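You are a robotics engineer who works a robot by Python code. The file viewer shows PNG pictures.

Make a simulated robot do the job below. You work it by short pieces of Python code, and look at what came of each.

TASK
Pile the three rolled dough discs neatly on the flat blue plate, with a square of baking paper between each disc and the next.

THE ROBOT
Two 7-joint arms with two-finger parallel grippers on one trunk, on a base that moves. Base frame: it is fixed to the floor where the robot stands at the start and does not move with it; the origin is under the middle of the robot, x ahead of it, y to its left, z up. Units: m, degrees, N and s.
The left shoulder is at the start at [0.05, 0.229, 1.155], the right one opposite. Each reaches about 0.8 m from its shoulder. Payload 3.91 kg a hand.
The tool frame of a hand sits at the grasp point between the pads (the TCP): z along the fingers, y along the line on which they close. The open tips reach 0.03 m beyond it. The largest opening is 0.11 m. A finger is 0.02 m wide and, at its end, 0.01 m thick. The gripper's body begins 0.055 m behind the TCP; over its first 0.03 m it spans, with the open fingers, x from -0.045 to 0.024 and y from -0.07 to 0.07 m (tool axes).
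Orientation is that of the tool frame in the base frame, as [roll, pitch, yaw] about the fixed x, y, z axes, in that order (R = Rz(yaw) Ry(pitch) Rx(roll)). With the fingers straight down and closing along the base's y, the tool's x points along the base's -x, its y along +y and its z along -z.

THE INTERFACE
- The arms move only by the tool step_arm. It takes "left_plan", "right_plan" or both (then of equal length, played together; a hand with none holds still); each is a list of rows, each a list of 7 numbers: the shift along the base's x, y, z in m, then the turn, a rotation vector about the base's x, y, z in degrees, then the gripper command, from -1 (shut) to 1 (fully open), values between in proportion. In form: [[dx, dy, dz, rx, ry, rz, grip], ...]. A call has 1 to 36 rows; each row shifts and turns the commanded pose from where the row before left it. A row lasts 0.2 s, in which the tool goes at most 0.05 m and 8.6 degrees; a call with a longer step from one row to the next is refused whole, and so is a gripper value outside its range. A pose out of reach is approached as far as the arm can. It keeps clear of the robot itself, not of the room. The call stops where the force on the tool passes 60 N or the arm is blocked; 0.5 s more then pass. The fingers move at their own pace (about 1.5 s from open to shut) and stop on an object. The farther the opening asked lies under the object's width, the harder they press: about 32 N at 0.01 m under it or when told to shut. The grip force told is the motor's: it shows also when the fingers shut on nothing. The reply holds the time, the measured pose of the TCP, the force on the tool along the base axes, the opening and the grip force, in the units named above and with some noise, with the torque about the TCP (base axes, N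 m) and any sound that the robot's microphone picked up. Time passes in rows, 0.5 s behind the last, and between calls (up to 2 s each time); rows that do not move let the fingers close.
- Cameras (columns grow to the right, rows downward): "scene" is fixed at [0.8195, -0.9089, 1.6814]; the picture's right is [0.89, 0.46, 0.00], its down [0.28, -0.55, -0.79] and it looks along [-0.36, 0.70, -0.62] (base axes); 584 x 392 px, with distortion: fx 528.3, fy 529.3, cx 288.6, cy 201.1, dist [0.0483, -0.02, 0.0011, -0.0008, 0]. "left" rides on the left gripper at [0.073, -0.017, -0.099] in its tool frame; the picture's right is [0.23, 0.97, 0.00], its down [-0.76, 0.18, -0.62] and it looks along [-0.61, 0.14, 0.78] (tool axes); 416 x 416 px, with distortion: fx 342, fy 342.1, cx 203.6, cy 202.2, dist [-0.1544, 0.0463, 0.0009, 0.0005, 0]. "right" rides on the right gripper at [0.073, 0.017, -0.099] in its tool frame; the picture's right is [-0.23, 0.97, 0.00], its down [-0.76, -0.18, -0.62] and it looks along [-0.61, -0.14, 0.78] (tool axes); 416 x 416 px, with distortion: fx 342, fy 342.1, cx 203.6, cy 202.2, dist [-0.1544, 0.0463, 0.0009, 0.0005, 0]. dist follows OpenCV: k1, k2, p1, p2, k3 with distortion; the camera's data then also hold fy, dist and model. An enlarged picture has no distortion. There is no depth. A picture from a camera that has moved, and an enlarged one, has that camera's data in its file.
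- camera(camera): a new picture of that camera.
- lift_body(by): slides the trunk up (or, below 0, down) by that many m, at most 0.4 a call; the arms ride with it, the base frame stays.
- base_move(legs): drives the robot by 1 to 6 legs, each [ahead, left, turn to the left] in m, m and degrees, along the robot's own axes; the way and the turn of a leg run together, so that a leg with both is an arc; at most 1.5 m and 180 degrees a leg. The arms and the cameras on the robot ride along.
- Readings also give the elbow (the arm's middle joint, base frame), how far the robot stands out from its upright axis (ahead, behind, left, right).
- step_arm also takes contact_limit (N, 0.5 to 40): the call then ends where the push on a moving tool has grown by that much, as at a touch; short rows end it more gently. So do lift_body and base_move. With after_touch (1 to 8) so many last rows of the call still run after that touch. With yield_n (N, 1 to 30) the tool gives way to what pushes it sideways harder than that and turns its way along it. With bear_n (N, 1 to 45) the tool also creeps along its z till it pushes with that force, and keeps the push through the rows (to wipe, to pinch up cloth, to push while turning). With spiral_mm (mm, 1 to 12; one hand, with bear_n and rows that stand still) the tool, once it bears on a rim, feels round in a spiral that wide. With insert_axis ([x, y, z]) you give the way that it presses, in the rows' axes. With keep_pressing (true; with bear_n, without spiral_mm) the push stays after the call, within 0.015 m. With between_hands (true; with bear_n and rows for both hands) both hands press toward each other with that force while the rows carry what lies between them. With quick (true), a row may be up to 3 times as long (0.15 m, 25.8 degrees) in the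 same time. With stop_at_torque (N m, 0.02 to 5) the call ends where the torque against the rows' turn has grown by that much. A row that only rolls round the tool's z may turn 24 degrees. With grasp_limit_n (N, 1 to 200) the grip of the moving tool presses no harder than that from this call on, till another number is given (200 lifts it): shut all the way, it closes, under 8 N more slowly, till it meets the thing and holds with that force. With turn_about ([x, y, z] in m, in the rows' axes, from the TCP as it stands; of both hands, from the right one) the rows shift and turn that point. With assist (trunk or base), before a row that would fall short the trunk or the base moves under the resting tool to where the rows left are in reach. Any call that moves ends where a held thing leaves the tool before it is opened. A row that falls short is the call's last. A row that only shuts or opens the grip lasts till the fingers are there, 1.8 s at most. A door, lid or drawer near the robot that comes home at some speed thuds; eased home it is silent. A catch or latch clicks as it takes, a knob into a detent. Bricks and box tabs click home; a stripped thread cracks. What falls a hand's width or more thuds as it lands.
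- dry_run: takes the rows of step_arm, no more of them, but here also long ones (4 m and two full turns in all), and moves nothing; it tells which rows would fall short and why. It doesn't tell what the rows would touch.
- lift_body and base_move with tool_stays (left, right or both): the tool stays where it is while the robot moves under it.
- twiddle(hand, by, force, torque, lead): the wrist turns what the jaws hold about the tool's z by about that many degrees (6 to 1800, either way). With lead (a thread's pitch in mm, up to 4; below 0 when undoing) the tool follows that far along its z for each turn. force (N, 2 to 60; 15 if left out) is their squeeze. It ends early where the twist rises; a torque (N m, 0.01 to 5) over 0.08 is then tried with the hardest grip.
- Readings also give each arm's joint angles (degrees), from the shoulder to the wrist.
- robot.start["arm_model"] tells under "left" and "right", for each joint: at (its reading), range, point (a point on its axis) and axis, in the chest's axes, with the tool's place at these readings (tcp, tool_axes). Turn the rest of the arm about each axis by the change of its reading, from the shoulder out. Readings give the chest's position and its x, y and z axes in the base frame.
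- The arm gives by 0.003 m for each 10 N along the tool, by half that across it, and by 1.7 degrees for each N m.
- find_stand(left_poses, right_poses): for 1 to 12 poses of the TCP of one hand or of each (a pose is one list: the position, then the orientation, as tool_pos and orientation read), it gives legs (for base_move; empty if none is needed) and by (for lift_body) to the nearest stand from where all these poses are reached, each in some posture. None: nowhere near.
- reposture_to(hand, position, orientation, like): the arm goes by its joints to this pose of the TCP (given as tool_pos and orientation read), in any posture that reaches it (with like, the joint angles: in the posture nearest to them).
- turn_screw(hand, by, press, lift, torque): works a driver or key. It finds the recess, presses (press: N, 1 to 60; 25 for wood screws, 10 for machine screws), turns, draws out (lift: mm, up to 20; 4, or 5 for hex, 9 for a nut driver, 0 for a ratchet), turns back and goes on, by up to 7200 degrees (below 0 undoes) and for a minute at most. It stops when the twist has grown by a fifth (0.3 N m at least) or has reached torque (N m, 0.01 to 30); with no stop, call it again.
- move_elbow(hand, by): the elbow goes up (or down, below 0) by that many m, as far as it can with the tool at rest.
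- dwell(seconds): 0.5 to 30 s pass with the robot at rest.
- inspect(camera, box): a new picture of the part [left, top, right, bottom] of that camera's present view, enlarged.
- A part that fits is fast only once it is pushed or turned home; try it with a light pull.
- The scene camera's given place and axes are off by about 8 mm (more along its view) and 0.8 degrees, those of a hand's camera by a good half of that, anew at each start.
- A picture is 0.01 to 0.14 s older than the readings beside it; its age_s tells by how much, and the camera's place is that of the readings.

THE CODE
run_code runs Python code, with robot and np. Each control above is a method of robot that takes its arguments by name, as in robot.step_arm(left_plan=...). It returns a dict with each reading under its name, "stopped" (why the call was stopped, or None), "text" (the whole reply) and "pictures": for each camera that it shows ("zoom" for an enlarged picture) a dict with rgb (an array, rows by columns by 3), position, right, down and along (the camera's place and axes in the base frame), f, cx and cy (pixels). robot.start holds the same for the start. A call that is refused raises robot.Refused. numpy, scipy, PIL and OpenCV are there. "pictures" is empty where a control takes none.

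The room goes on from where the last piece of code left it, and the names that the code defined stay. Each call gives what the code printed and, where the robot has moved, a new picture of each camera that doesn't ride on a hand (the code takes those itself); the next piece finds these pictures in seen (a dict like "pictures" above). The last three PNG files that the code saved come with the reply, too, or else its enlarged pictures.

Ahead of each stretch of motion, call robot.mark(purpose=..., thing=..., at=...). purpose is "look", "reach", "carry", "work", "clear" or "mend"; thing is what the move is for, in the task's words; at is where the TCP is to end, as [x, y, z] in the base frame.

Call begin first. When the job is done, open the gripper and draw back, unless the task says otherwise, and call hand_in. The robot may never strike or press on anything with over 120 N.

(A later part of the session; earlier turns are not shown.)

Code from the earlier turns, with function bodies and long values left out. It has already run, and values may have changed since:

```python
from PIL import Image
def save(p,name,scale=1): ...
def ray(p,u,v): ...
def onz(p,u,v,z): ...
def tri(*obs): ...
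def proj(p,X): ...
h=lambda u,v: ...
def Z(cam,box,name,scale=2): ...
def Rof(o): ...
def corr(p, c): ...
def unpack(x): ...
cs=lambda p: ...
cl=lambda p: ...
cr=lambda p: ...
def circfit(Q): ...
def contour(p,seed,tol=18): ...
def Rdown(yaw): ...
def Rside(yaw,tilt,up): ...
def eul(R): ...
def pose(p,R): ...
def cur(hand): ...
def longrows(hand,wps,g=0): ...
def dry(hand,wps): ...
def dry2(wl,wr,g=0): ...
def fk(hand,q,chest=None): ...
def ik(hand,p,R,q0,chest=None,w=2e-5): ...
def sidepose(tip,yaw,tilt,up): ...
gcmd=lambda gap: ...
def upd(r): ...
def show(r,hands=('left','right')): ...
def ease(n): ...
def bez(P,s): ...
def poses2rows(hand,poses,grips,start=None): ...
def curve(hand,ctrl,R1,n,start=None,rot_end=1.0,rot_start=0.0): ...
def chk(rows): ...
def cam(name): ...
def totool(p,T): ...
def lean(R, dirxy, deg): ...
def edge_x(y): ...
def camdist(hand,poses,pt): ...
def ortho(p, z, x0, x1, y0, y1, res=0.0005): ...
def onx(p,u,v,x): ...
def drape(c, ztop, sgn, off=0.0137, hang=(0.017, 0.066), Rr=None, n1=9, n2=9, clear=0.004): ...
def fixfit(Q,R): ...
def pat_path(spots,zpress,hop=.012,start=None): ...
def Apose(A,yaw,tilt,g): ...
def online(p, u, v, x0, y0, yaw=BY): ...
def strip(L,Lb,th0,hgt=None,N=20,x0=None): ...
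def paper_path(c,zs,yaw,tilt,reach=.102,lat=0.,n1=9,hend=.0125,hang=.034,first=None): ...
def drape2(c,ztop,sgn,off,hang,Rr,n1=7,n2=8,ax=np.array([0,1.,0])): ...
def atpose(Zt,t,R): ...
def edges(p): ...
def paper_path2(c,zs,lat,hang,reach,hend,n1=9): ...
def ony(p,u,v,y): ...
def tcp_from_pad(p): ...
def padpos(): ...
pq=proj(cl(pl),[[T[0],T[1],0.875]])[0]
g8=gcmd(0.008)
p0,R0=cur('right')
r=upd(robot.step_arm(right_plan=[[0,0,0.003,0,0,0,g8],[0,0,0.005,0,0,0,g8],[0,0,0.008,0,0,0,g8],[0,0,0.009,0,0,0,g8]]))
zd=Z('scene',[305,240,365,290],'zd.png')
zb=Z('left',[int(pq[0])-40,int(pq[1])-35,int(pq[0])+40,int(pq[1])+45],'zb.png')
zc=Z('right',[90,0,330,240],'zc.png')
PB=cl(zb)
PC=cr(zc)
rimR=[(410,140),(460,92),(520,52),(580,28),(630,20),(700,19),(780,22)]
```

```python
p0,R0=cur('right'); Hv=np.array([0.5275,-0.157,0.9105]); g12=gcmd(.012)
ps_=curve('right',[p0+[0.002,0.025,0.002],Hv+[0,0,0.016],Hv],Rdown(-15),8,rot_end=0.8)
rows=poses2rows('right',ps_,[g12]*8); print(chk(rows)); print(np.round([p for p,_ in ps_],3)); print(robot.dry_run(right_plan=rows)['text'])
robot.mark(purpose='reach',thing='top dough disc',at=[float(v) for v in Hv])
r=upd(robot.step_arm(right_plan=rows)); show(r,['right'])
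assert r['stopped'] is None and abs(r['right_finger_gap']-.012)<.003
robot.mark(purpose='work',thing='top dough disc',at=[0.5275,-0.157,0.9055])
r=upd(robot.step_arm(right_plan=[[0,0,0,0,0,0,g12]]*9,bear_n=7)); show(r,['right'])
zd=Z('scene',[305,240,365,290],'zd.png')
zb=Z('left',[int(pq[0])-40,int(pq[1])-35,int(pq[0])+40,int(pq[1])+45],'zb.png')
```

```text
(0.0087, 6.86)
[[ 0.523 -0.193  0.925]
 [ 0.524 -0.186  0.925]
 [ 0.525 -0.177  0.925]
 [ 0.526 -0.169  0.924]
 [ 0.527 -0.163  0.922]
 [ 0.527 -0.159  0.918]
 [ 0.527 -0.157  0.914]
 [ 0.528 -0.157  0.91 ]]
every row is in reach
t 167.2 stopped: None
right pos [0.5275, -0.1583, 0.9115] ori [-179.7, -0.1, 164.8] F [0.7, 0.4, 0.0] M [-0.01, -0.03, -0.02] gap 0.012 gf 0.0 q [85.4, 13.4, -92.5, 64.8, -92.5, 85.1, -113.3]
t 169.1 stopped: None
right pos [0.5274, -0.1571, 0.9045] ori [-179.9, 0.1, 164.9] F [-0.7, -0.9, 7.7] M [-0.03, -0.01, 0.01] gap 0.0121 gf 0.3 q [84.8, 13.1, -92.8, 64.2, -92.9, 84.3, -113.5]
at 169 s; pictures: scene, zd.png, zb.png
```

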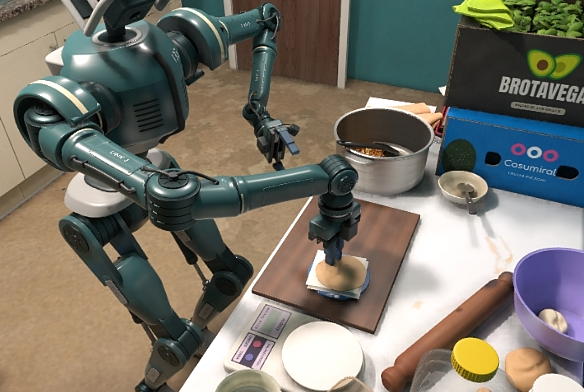

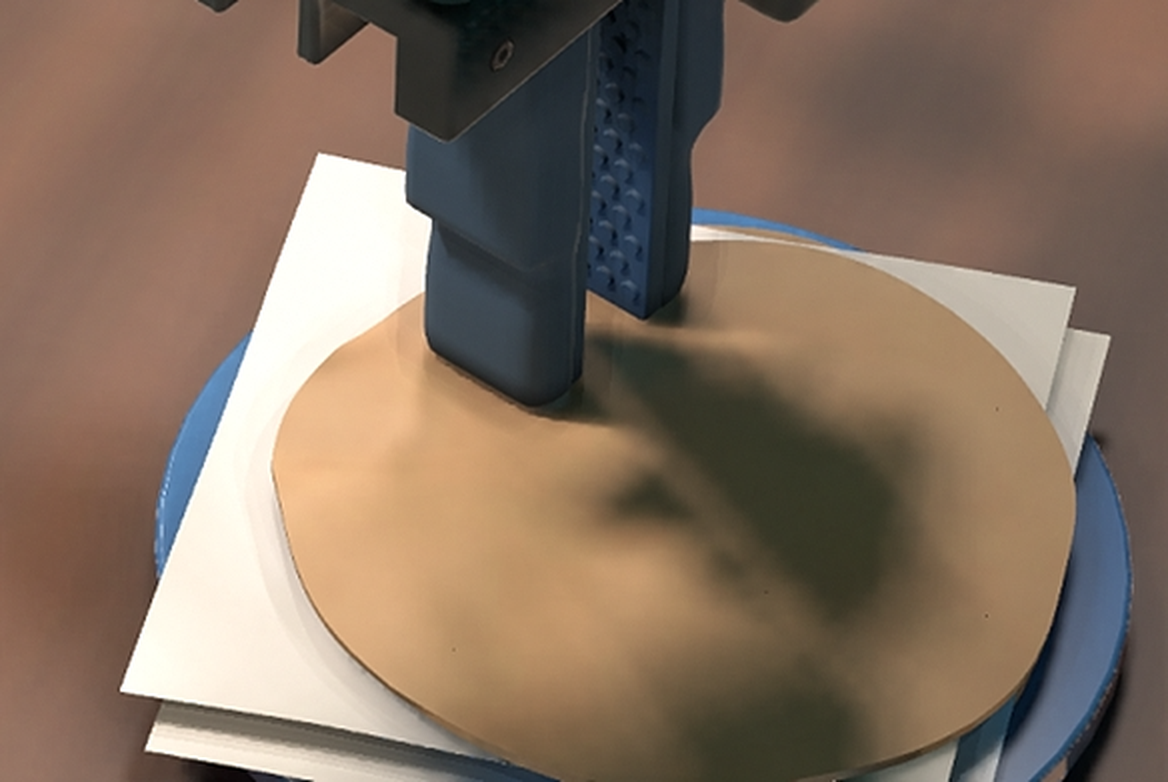

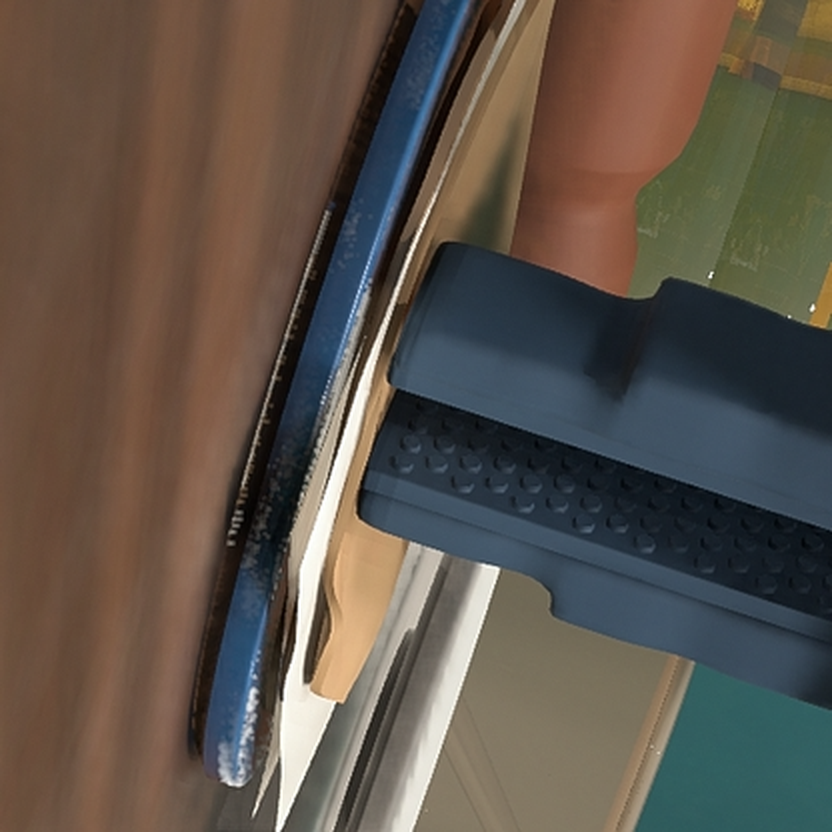

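```python
REST=np.array([0.42,-0.20,1.04])
robot.mark(purpose='clear',thing='pile of dough discs',at=[float(v) for v in REST])
r=upd(robot.step_arm(right_plan=[[0,0,0.003,0,0,0,g12],[0,0,0.006,0,0,0,g12],[0,0,0.011,0,0,0,g12],[-0.002,0,0.015,0,0,0,g12]])); show(r,['right'])
zd=Z('scene',[300,238,376,302],'zd.png')
zb=Z('left',[int(pq[0])-52,int(pq[1])-52,int(pq[0])+52,int(pq[1])+52],'zb.png')
```

```text
t 170.3 stopped: None
right pos [0.5242, -0.1574, 0.9358] ori [-179.9, 0.0, 164.9] F [0.2, 0.6, -0.5] M [0.0, 0.02, 0.02] gap 0.012 gf 0.1 q [87.6, 14.2, -91.4, 66.8, -91.3, 87.4, -112.2]
at 170 s; pictures: scene, zd.png, zb.png
```

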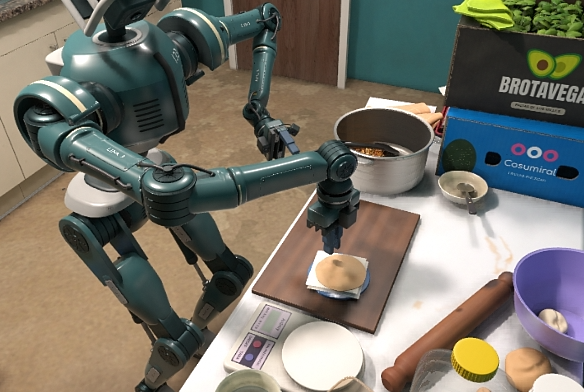

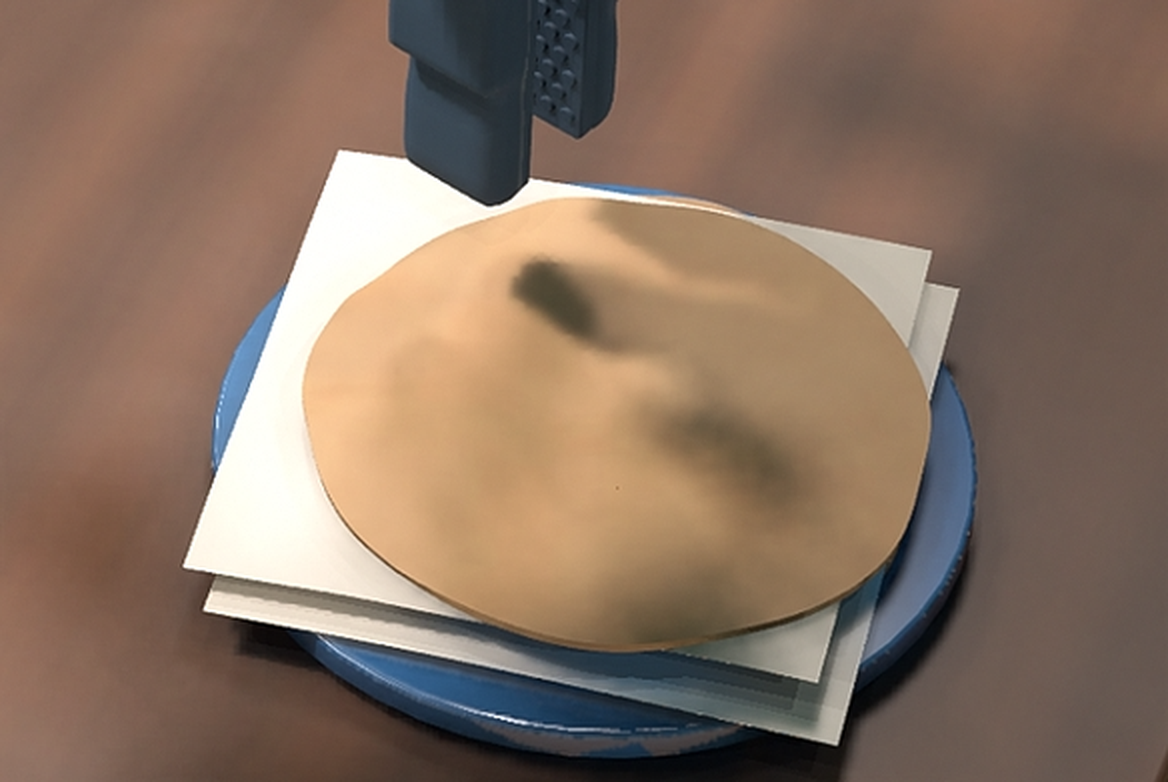

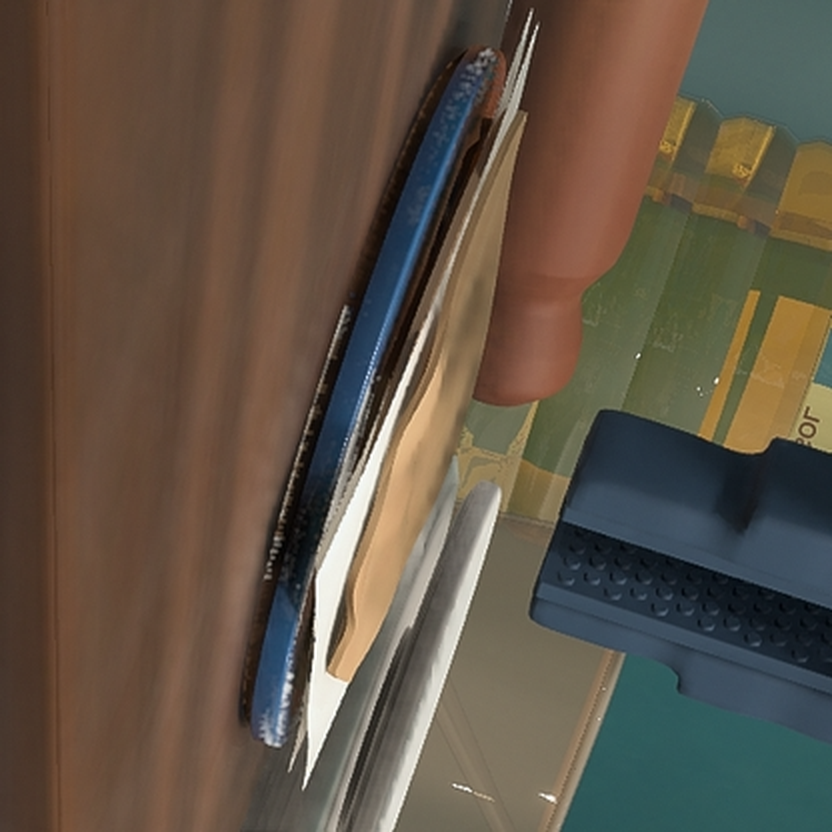

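```python
p0,R0=cur('right')
ps_=curve('right',[p0+[-0.015,-0.005,0.06],REST],R0,9)
rows=poses2rows('right',ps_,[1]*9); print(chk(rows)); t=robot.dry_run(right_plan=rows)['text']; print(t)
assert 'every row' in t
r=upd(robot.step_arm(right_plan=rows)); show(r)
ps=cam('scene'); save(ps,'s.png',2)
pr=cam('right'); q_=proj(cr(pr),[[0.551,-0.184,0.875]])[0]; print(q_)
zc=Z('right',[int(q_[0])-70,int(q_[1])-70,int(q_[0])+70,int(q_[1])+70],'zc.png')
zd=Z('scene',[300,238,376,302],'zd.png')
```

```text
(0.023, 0.0)
every row is in reach
t 172.5 stopped: None
left pos [0.2912, 0.1003, 0.8986] ori [104.9, 0.1, 54.9] F [0.1, 0.8, 0.1] M [-0.01, -0.01, -0.02] gap 0.1099 gf 0.0 q [35.4, 85.0, -95.4, 139.1, -72.4, -36.1, 32.3]
right pos [0.4222, -0.1995, 1.0416] ori [179.9, 0.3, 164.8] F [0.5, 0.4, -0.1] M [-0.01, -0.01, -0.02] gap 0.1104 gf 0.1 q [97.0, 31.0, -84.9, 99.0, -83.0, 97.6, -96.1]
[280.1916 166.5171]
at 173 s; pictures: scene, s.png, zc.png, zd.png
```

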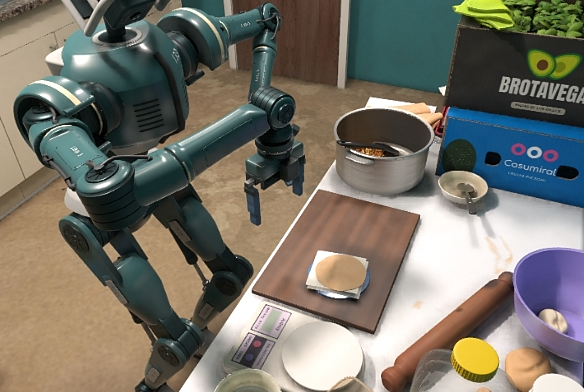

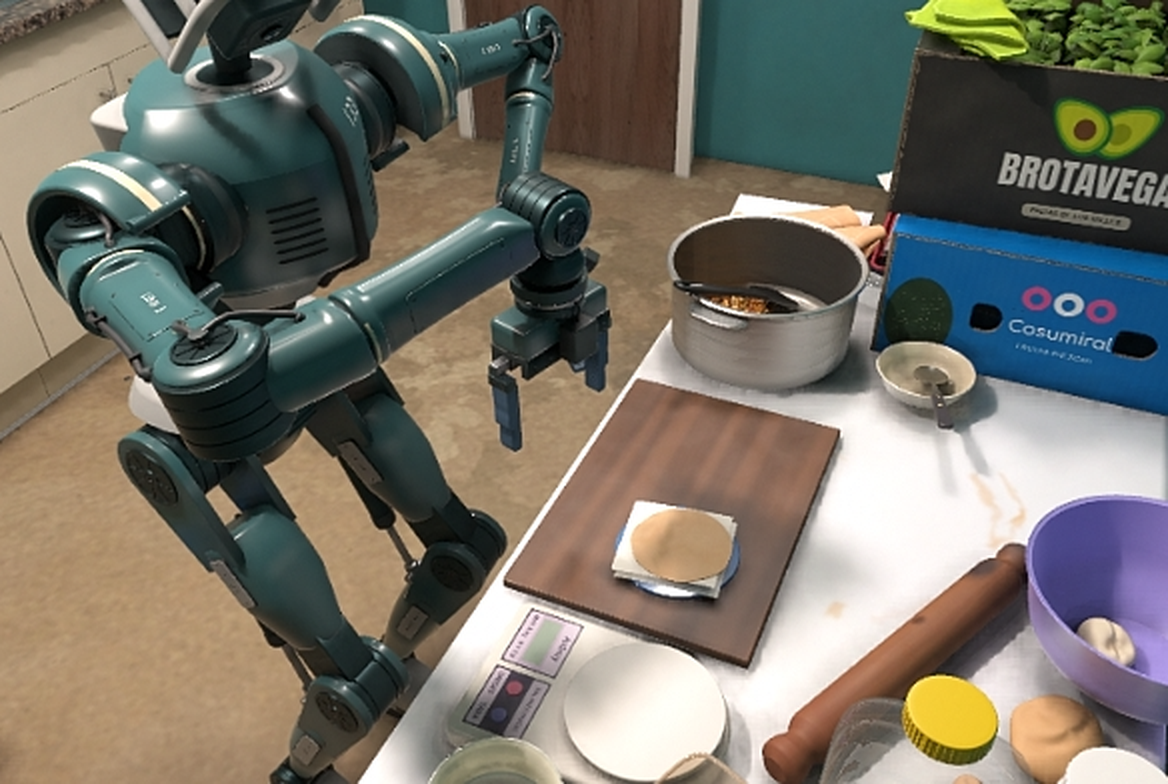

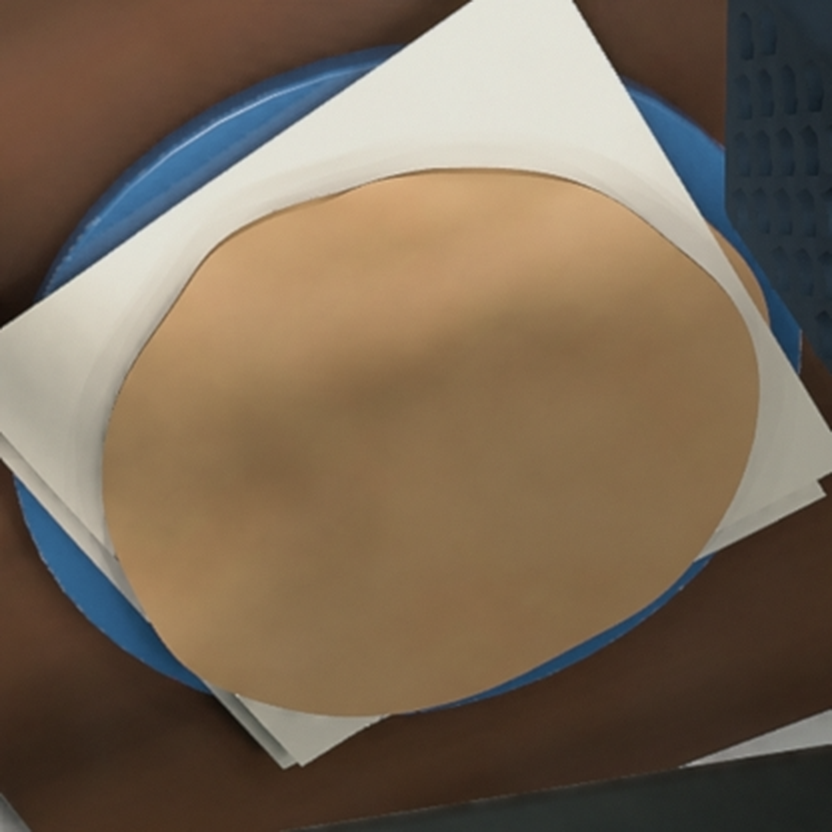

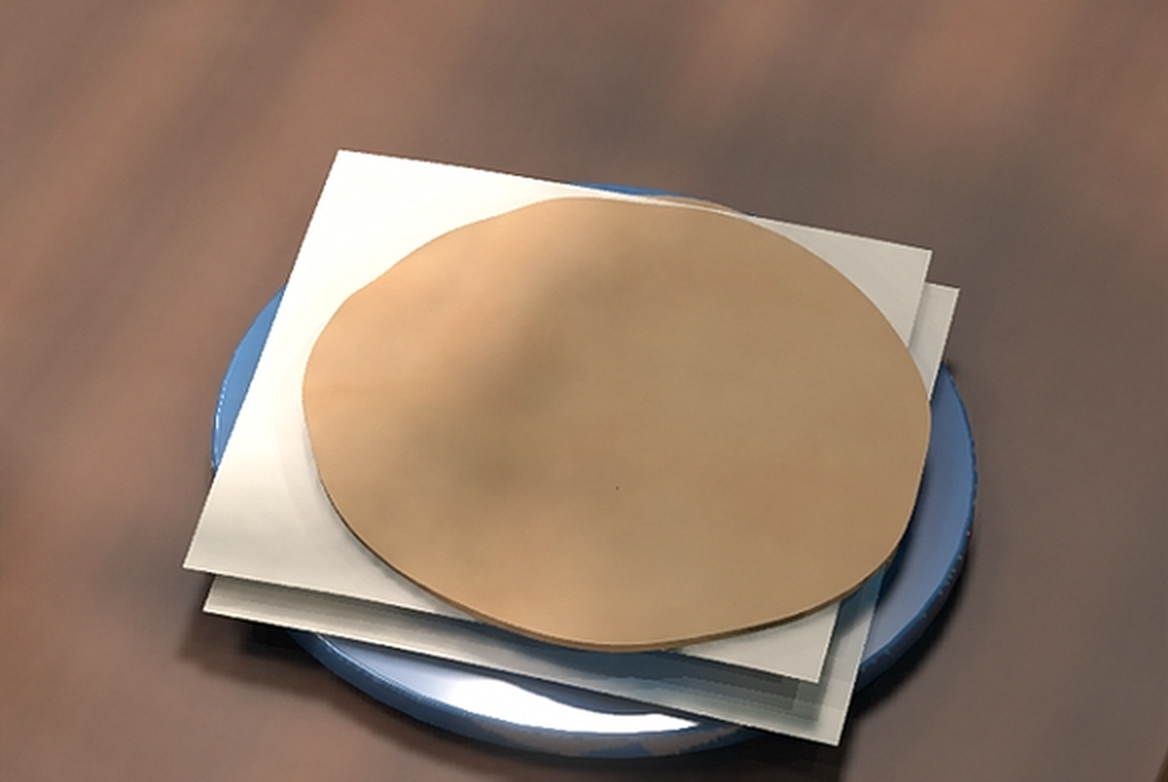

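```python
a=robot.start['pictures']['scene']['rgb']; b=ps['rgb']
Image.fromarray(np.vstack([a,b])[:, 200:]).resize((768,1568),Image.LANCZOS).save('cmp.png')
PD=cs(zd)
pl_pts=[(282,290),(238,345),(216,405),(214,455),(320,650),(420,700),(520,722),(620,730),(690,727),(880,650),(940,590),(970,530),(975,470),(963,400),(947,365)]
c,R,res=circfit([onz(PD,*h(u,v),.869) for u,v in pl_pts]); print('plate',np.round(c,4),round(R,4))
tp=[(303,400),(320,480),(370,550),(450,603),(540,638),(620,646),(720,634),(820,605),(890,555),(920,480),(930,410),(900,335),(830,258),(740,216),(650,203),(570,198),(480,221),(400,260),(335,315)]
c2,R,res=circfit([onz(PD,*h(u,v),.877) for u,v in tp]); print('top',np.round(c2,4),round(R,4),'off mm',np.round((c2-c)*1000,1))
p2=np.mean([onz(PD,*h(u,v),z) for u,v,z in [(183,568,.877),(820,683,.876),(932,251,.876),(339,149,.873)]],0)[:2]; print('paper2 off',np.round((p2-c)*1000,1))
p1=np.mean([onz(PD,*h(u,v),z) for u,v,z in [(202,611,.8715),(960,289,.872)]],0)[:2]; print('paper1 off',np.round((p1-c)*1000,1))
```

```text
plate [ 0.5507 -0.1833] 0.0637
top [ 0.5546 -0.1821] 0.0519 off mm [3.9 1.2]
paper2 off [-5.2  0.9]
paper1 off [ 0.7 -2.9]
at 173 s; pictures: cmp.png
```

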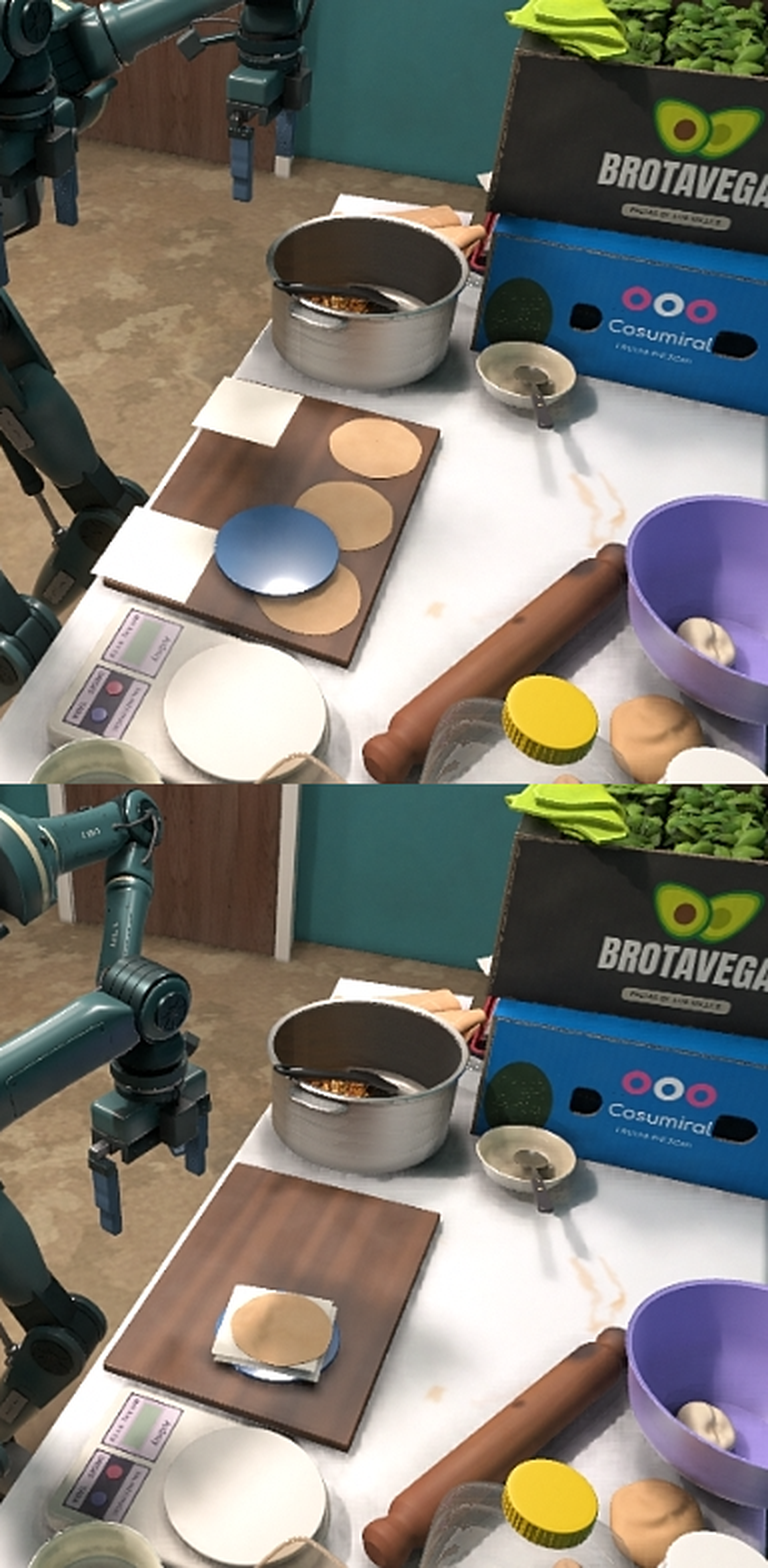

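Request:
hand_in()

```text
Handed in.
```

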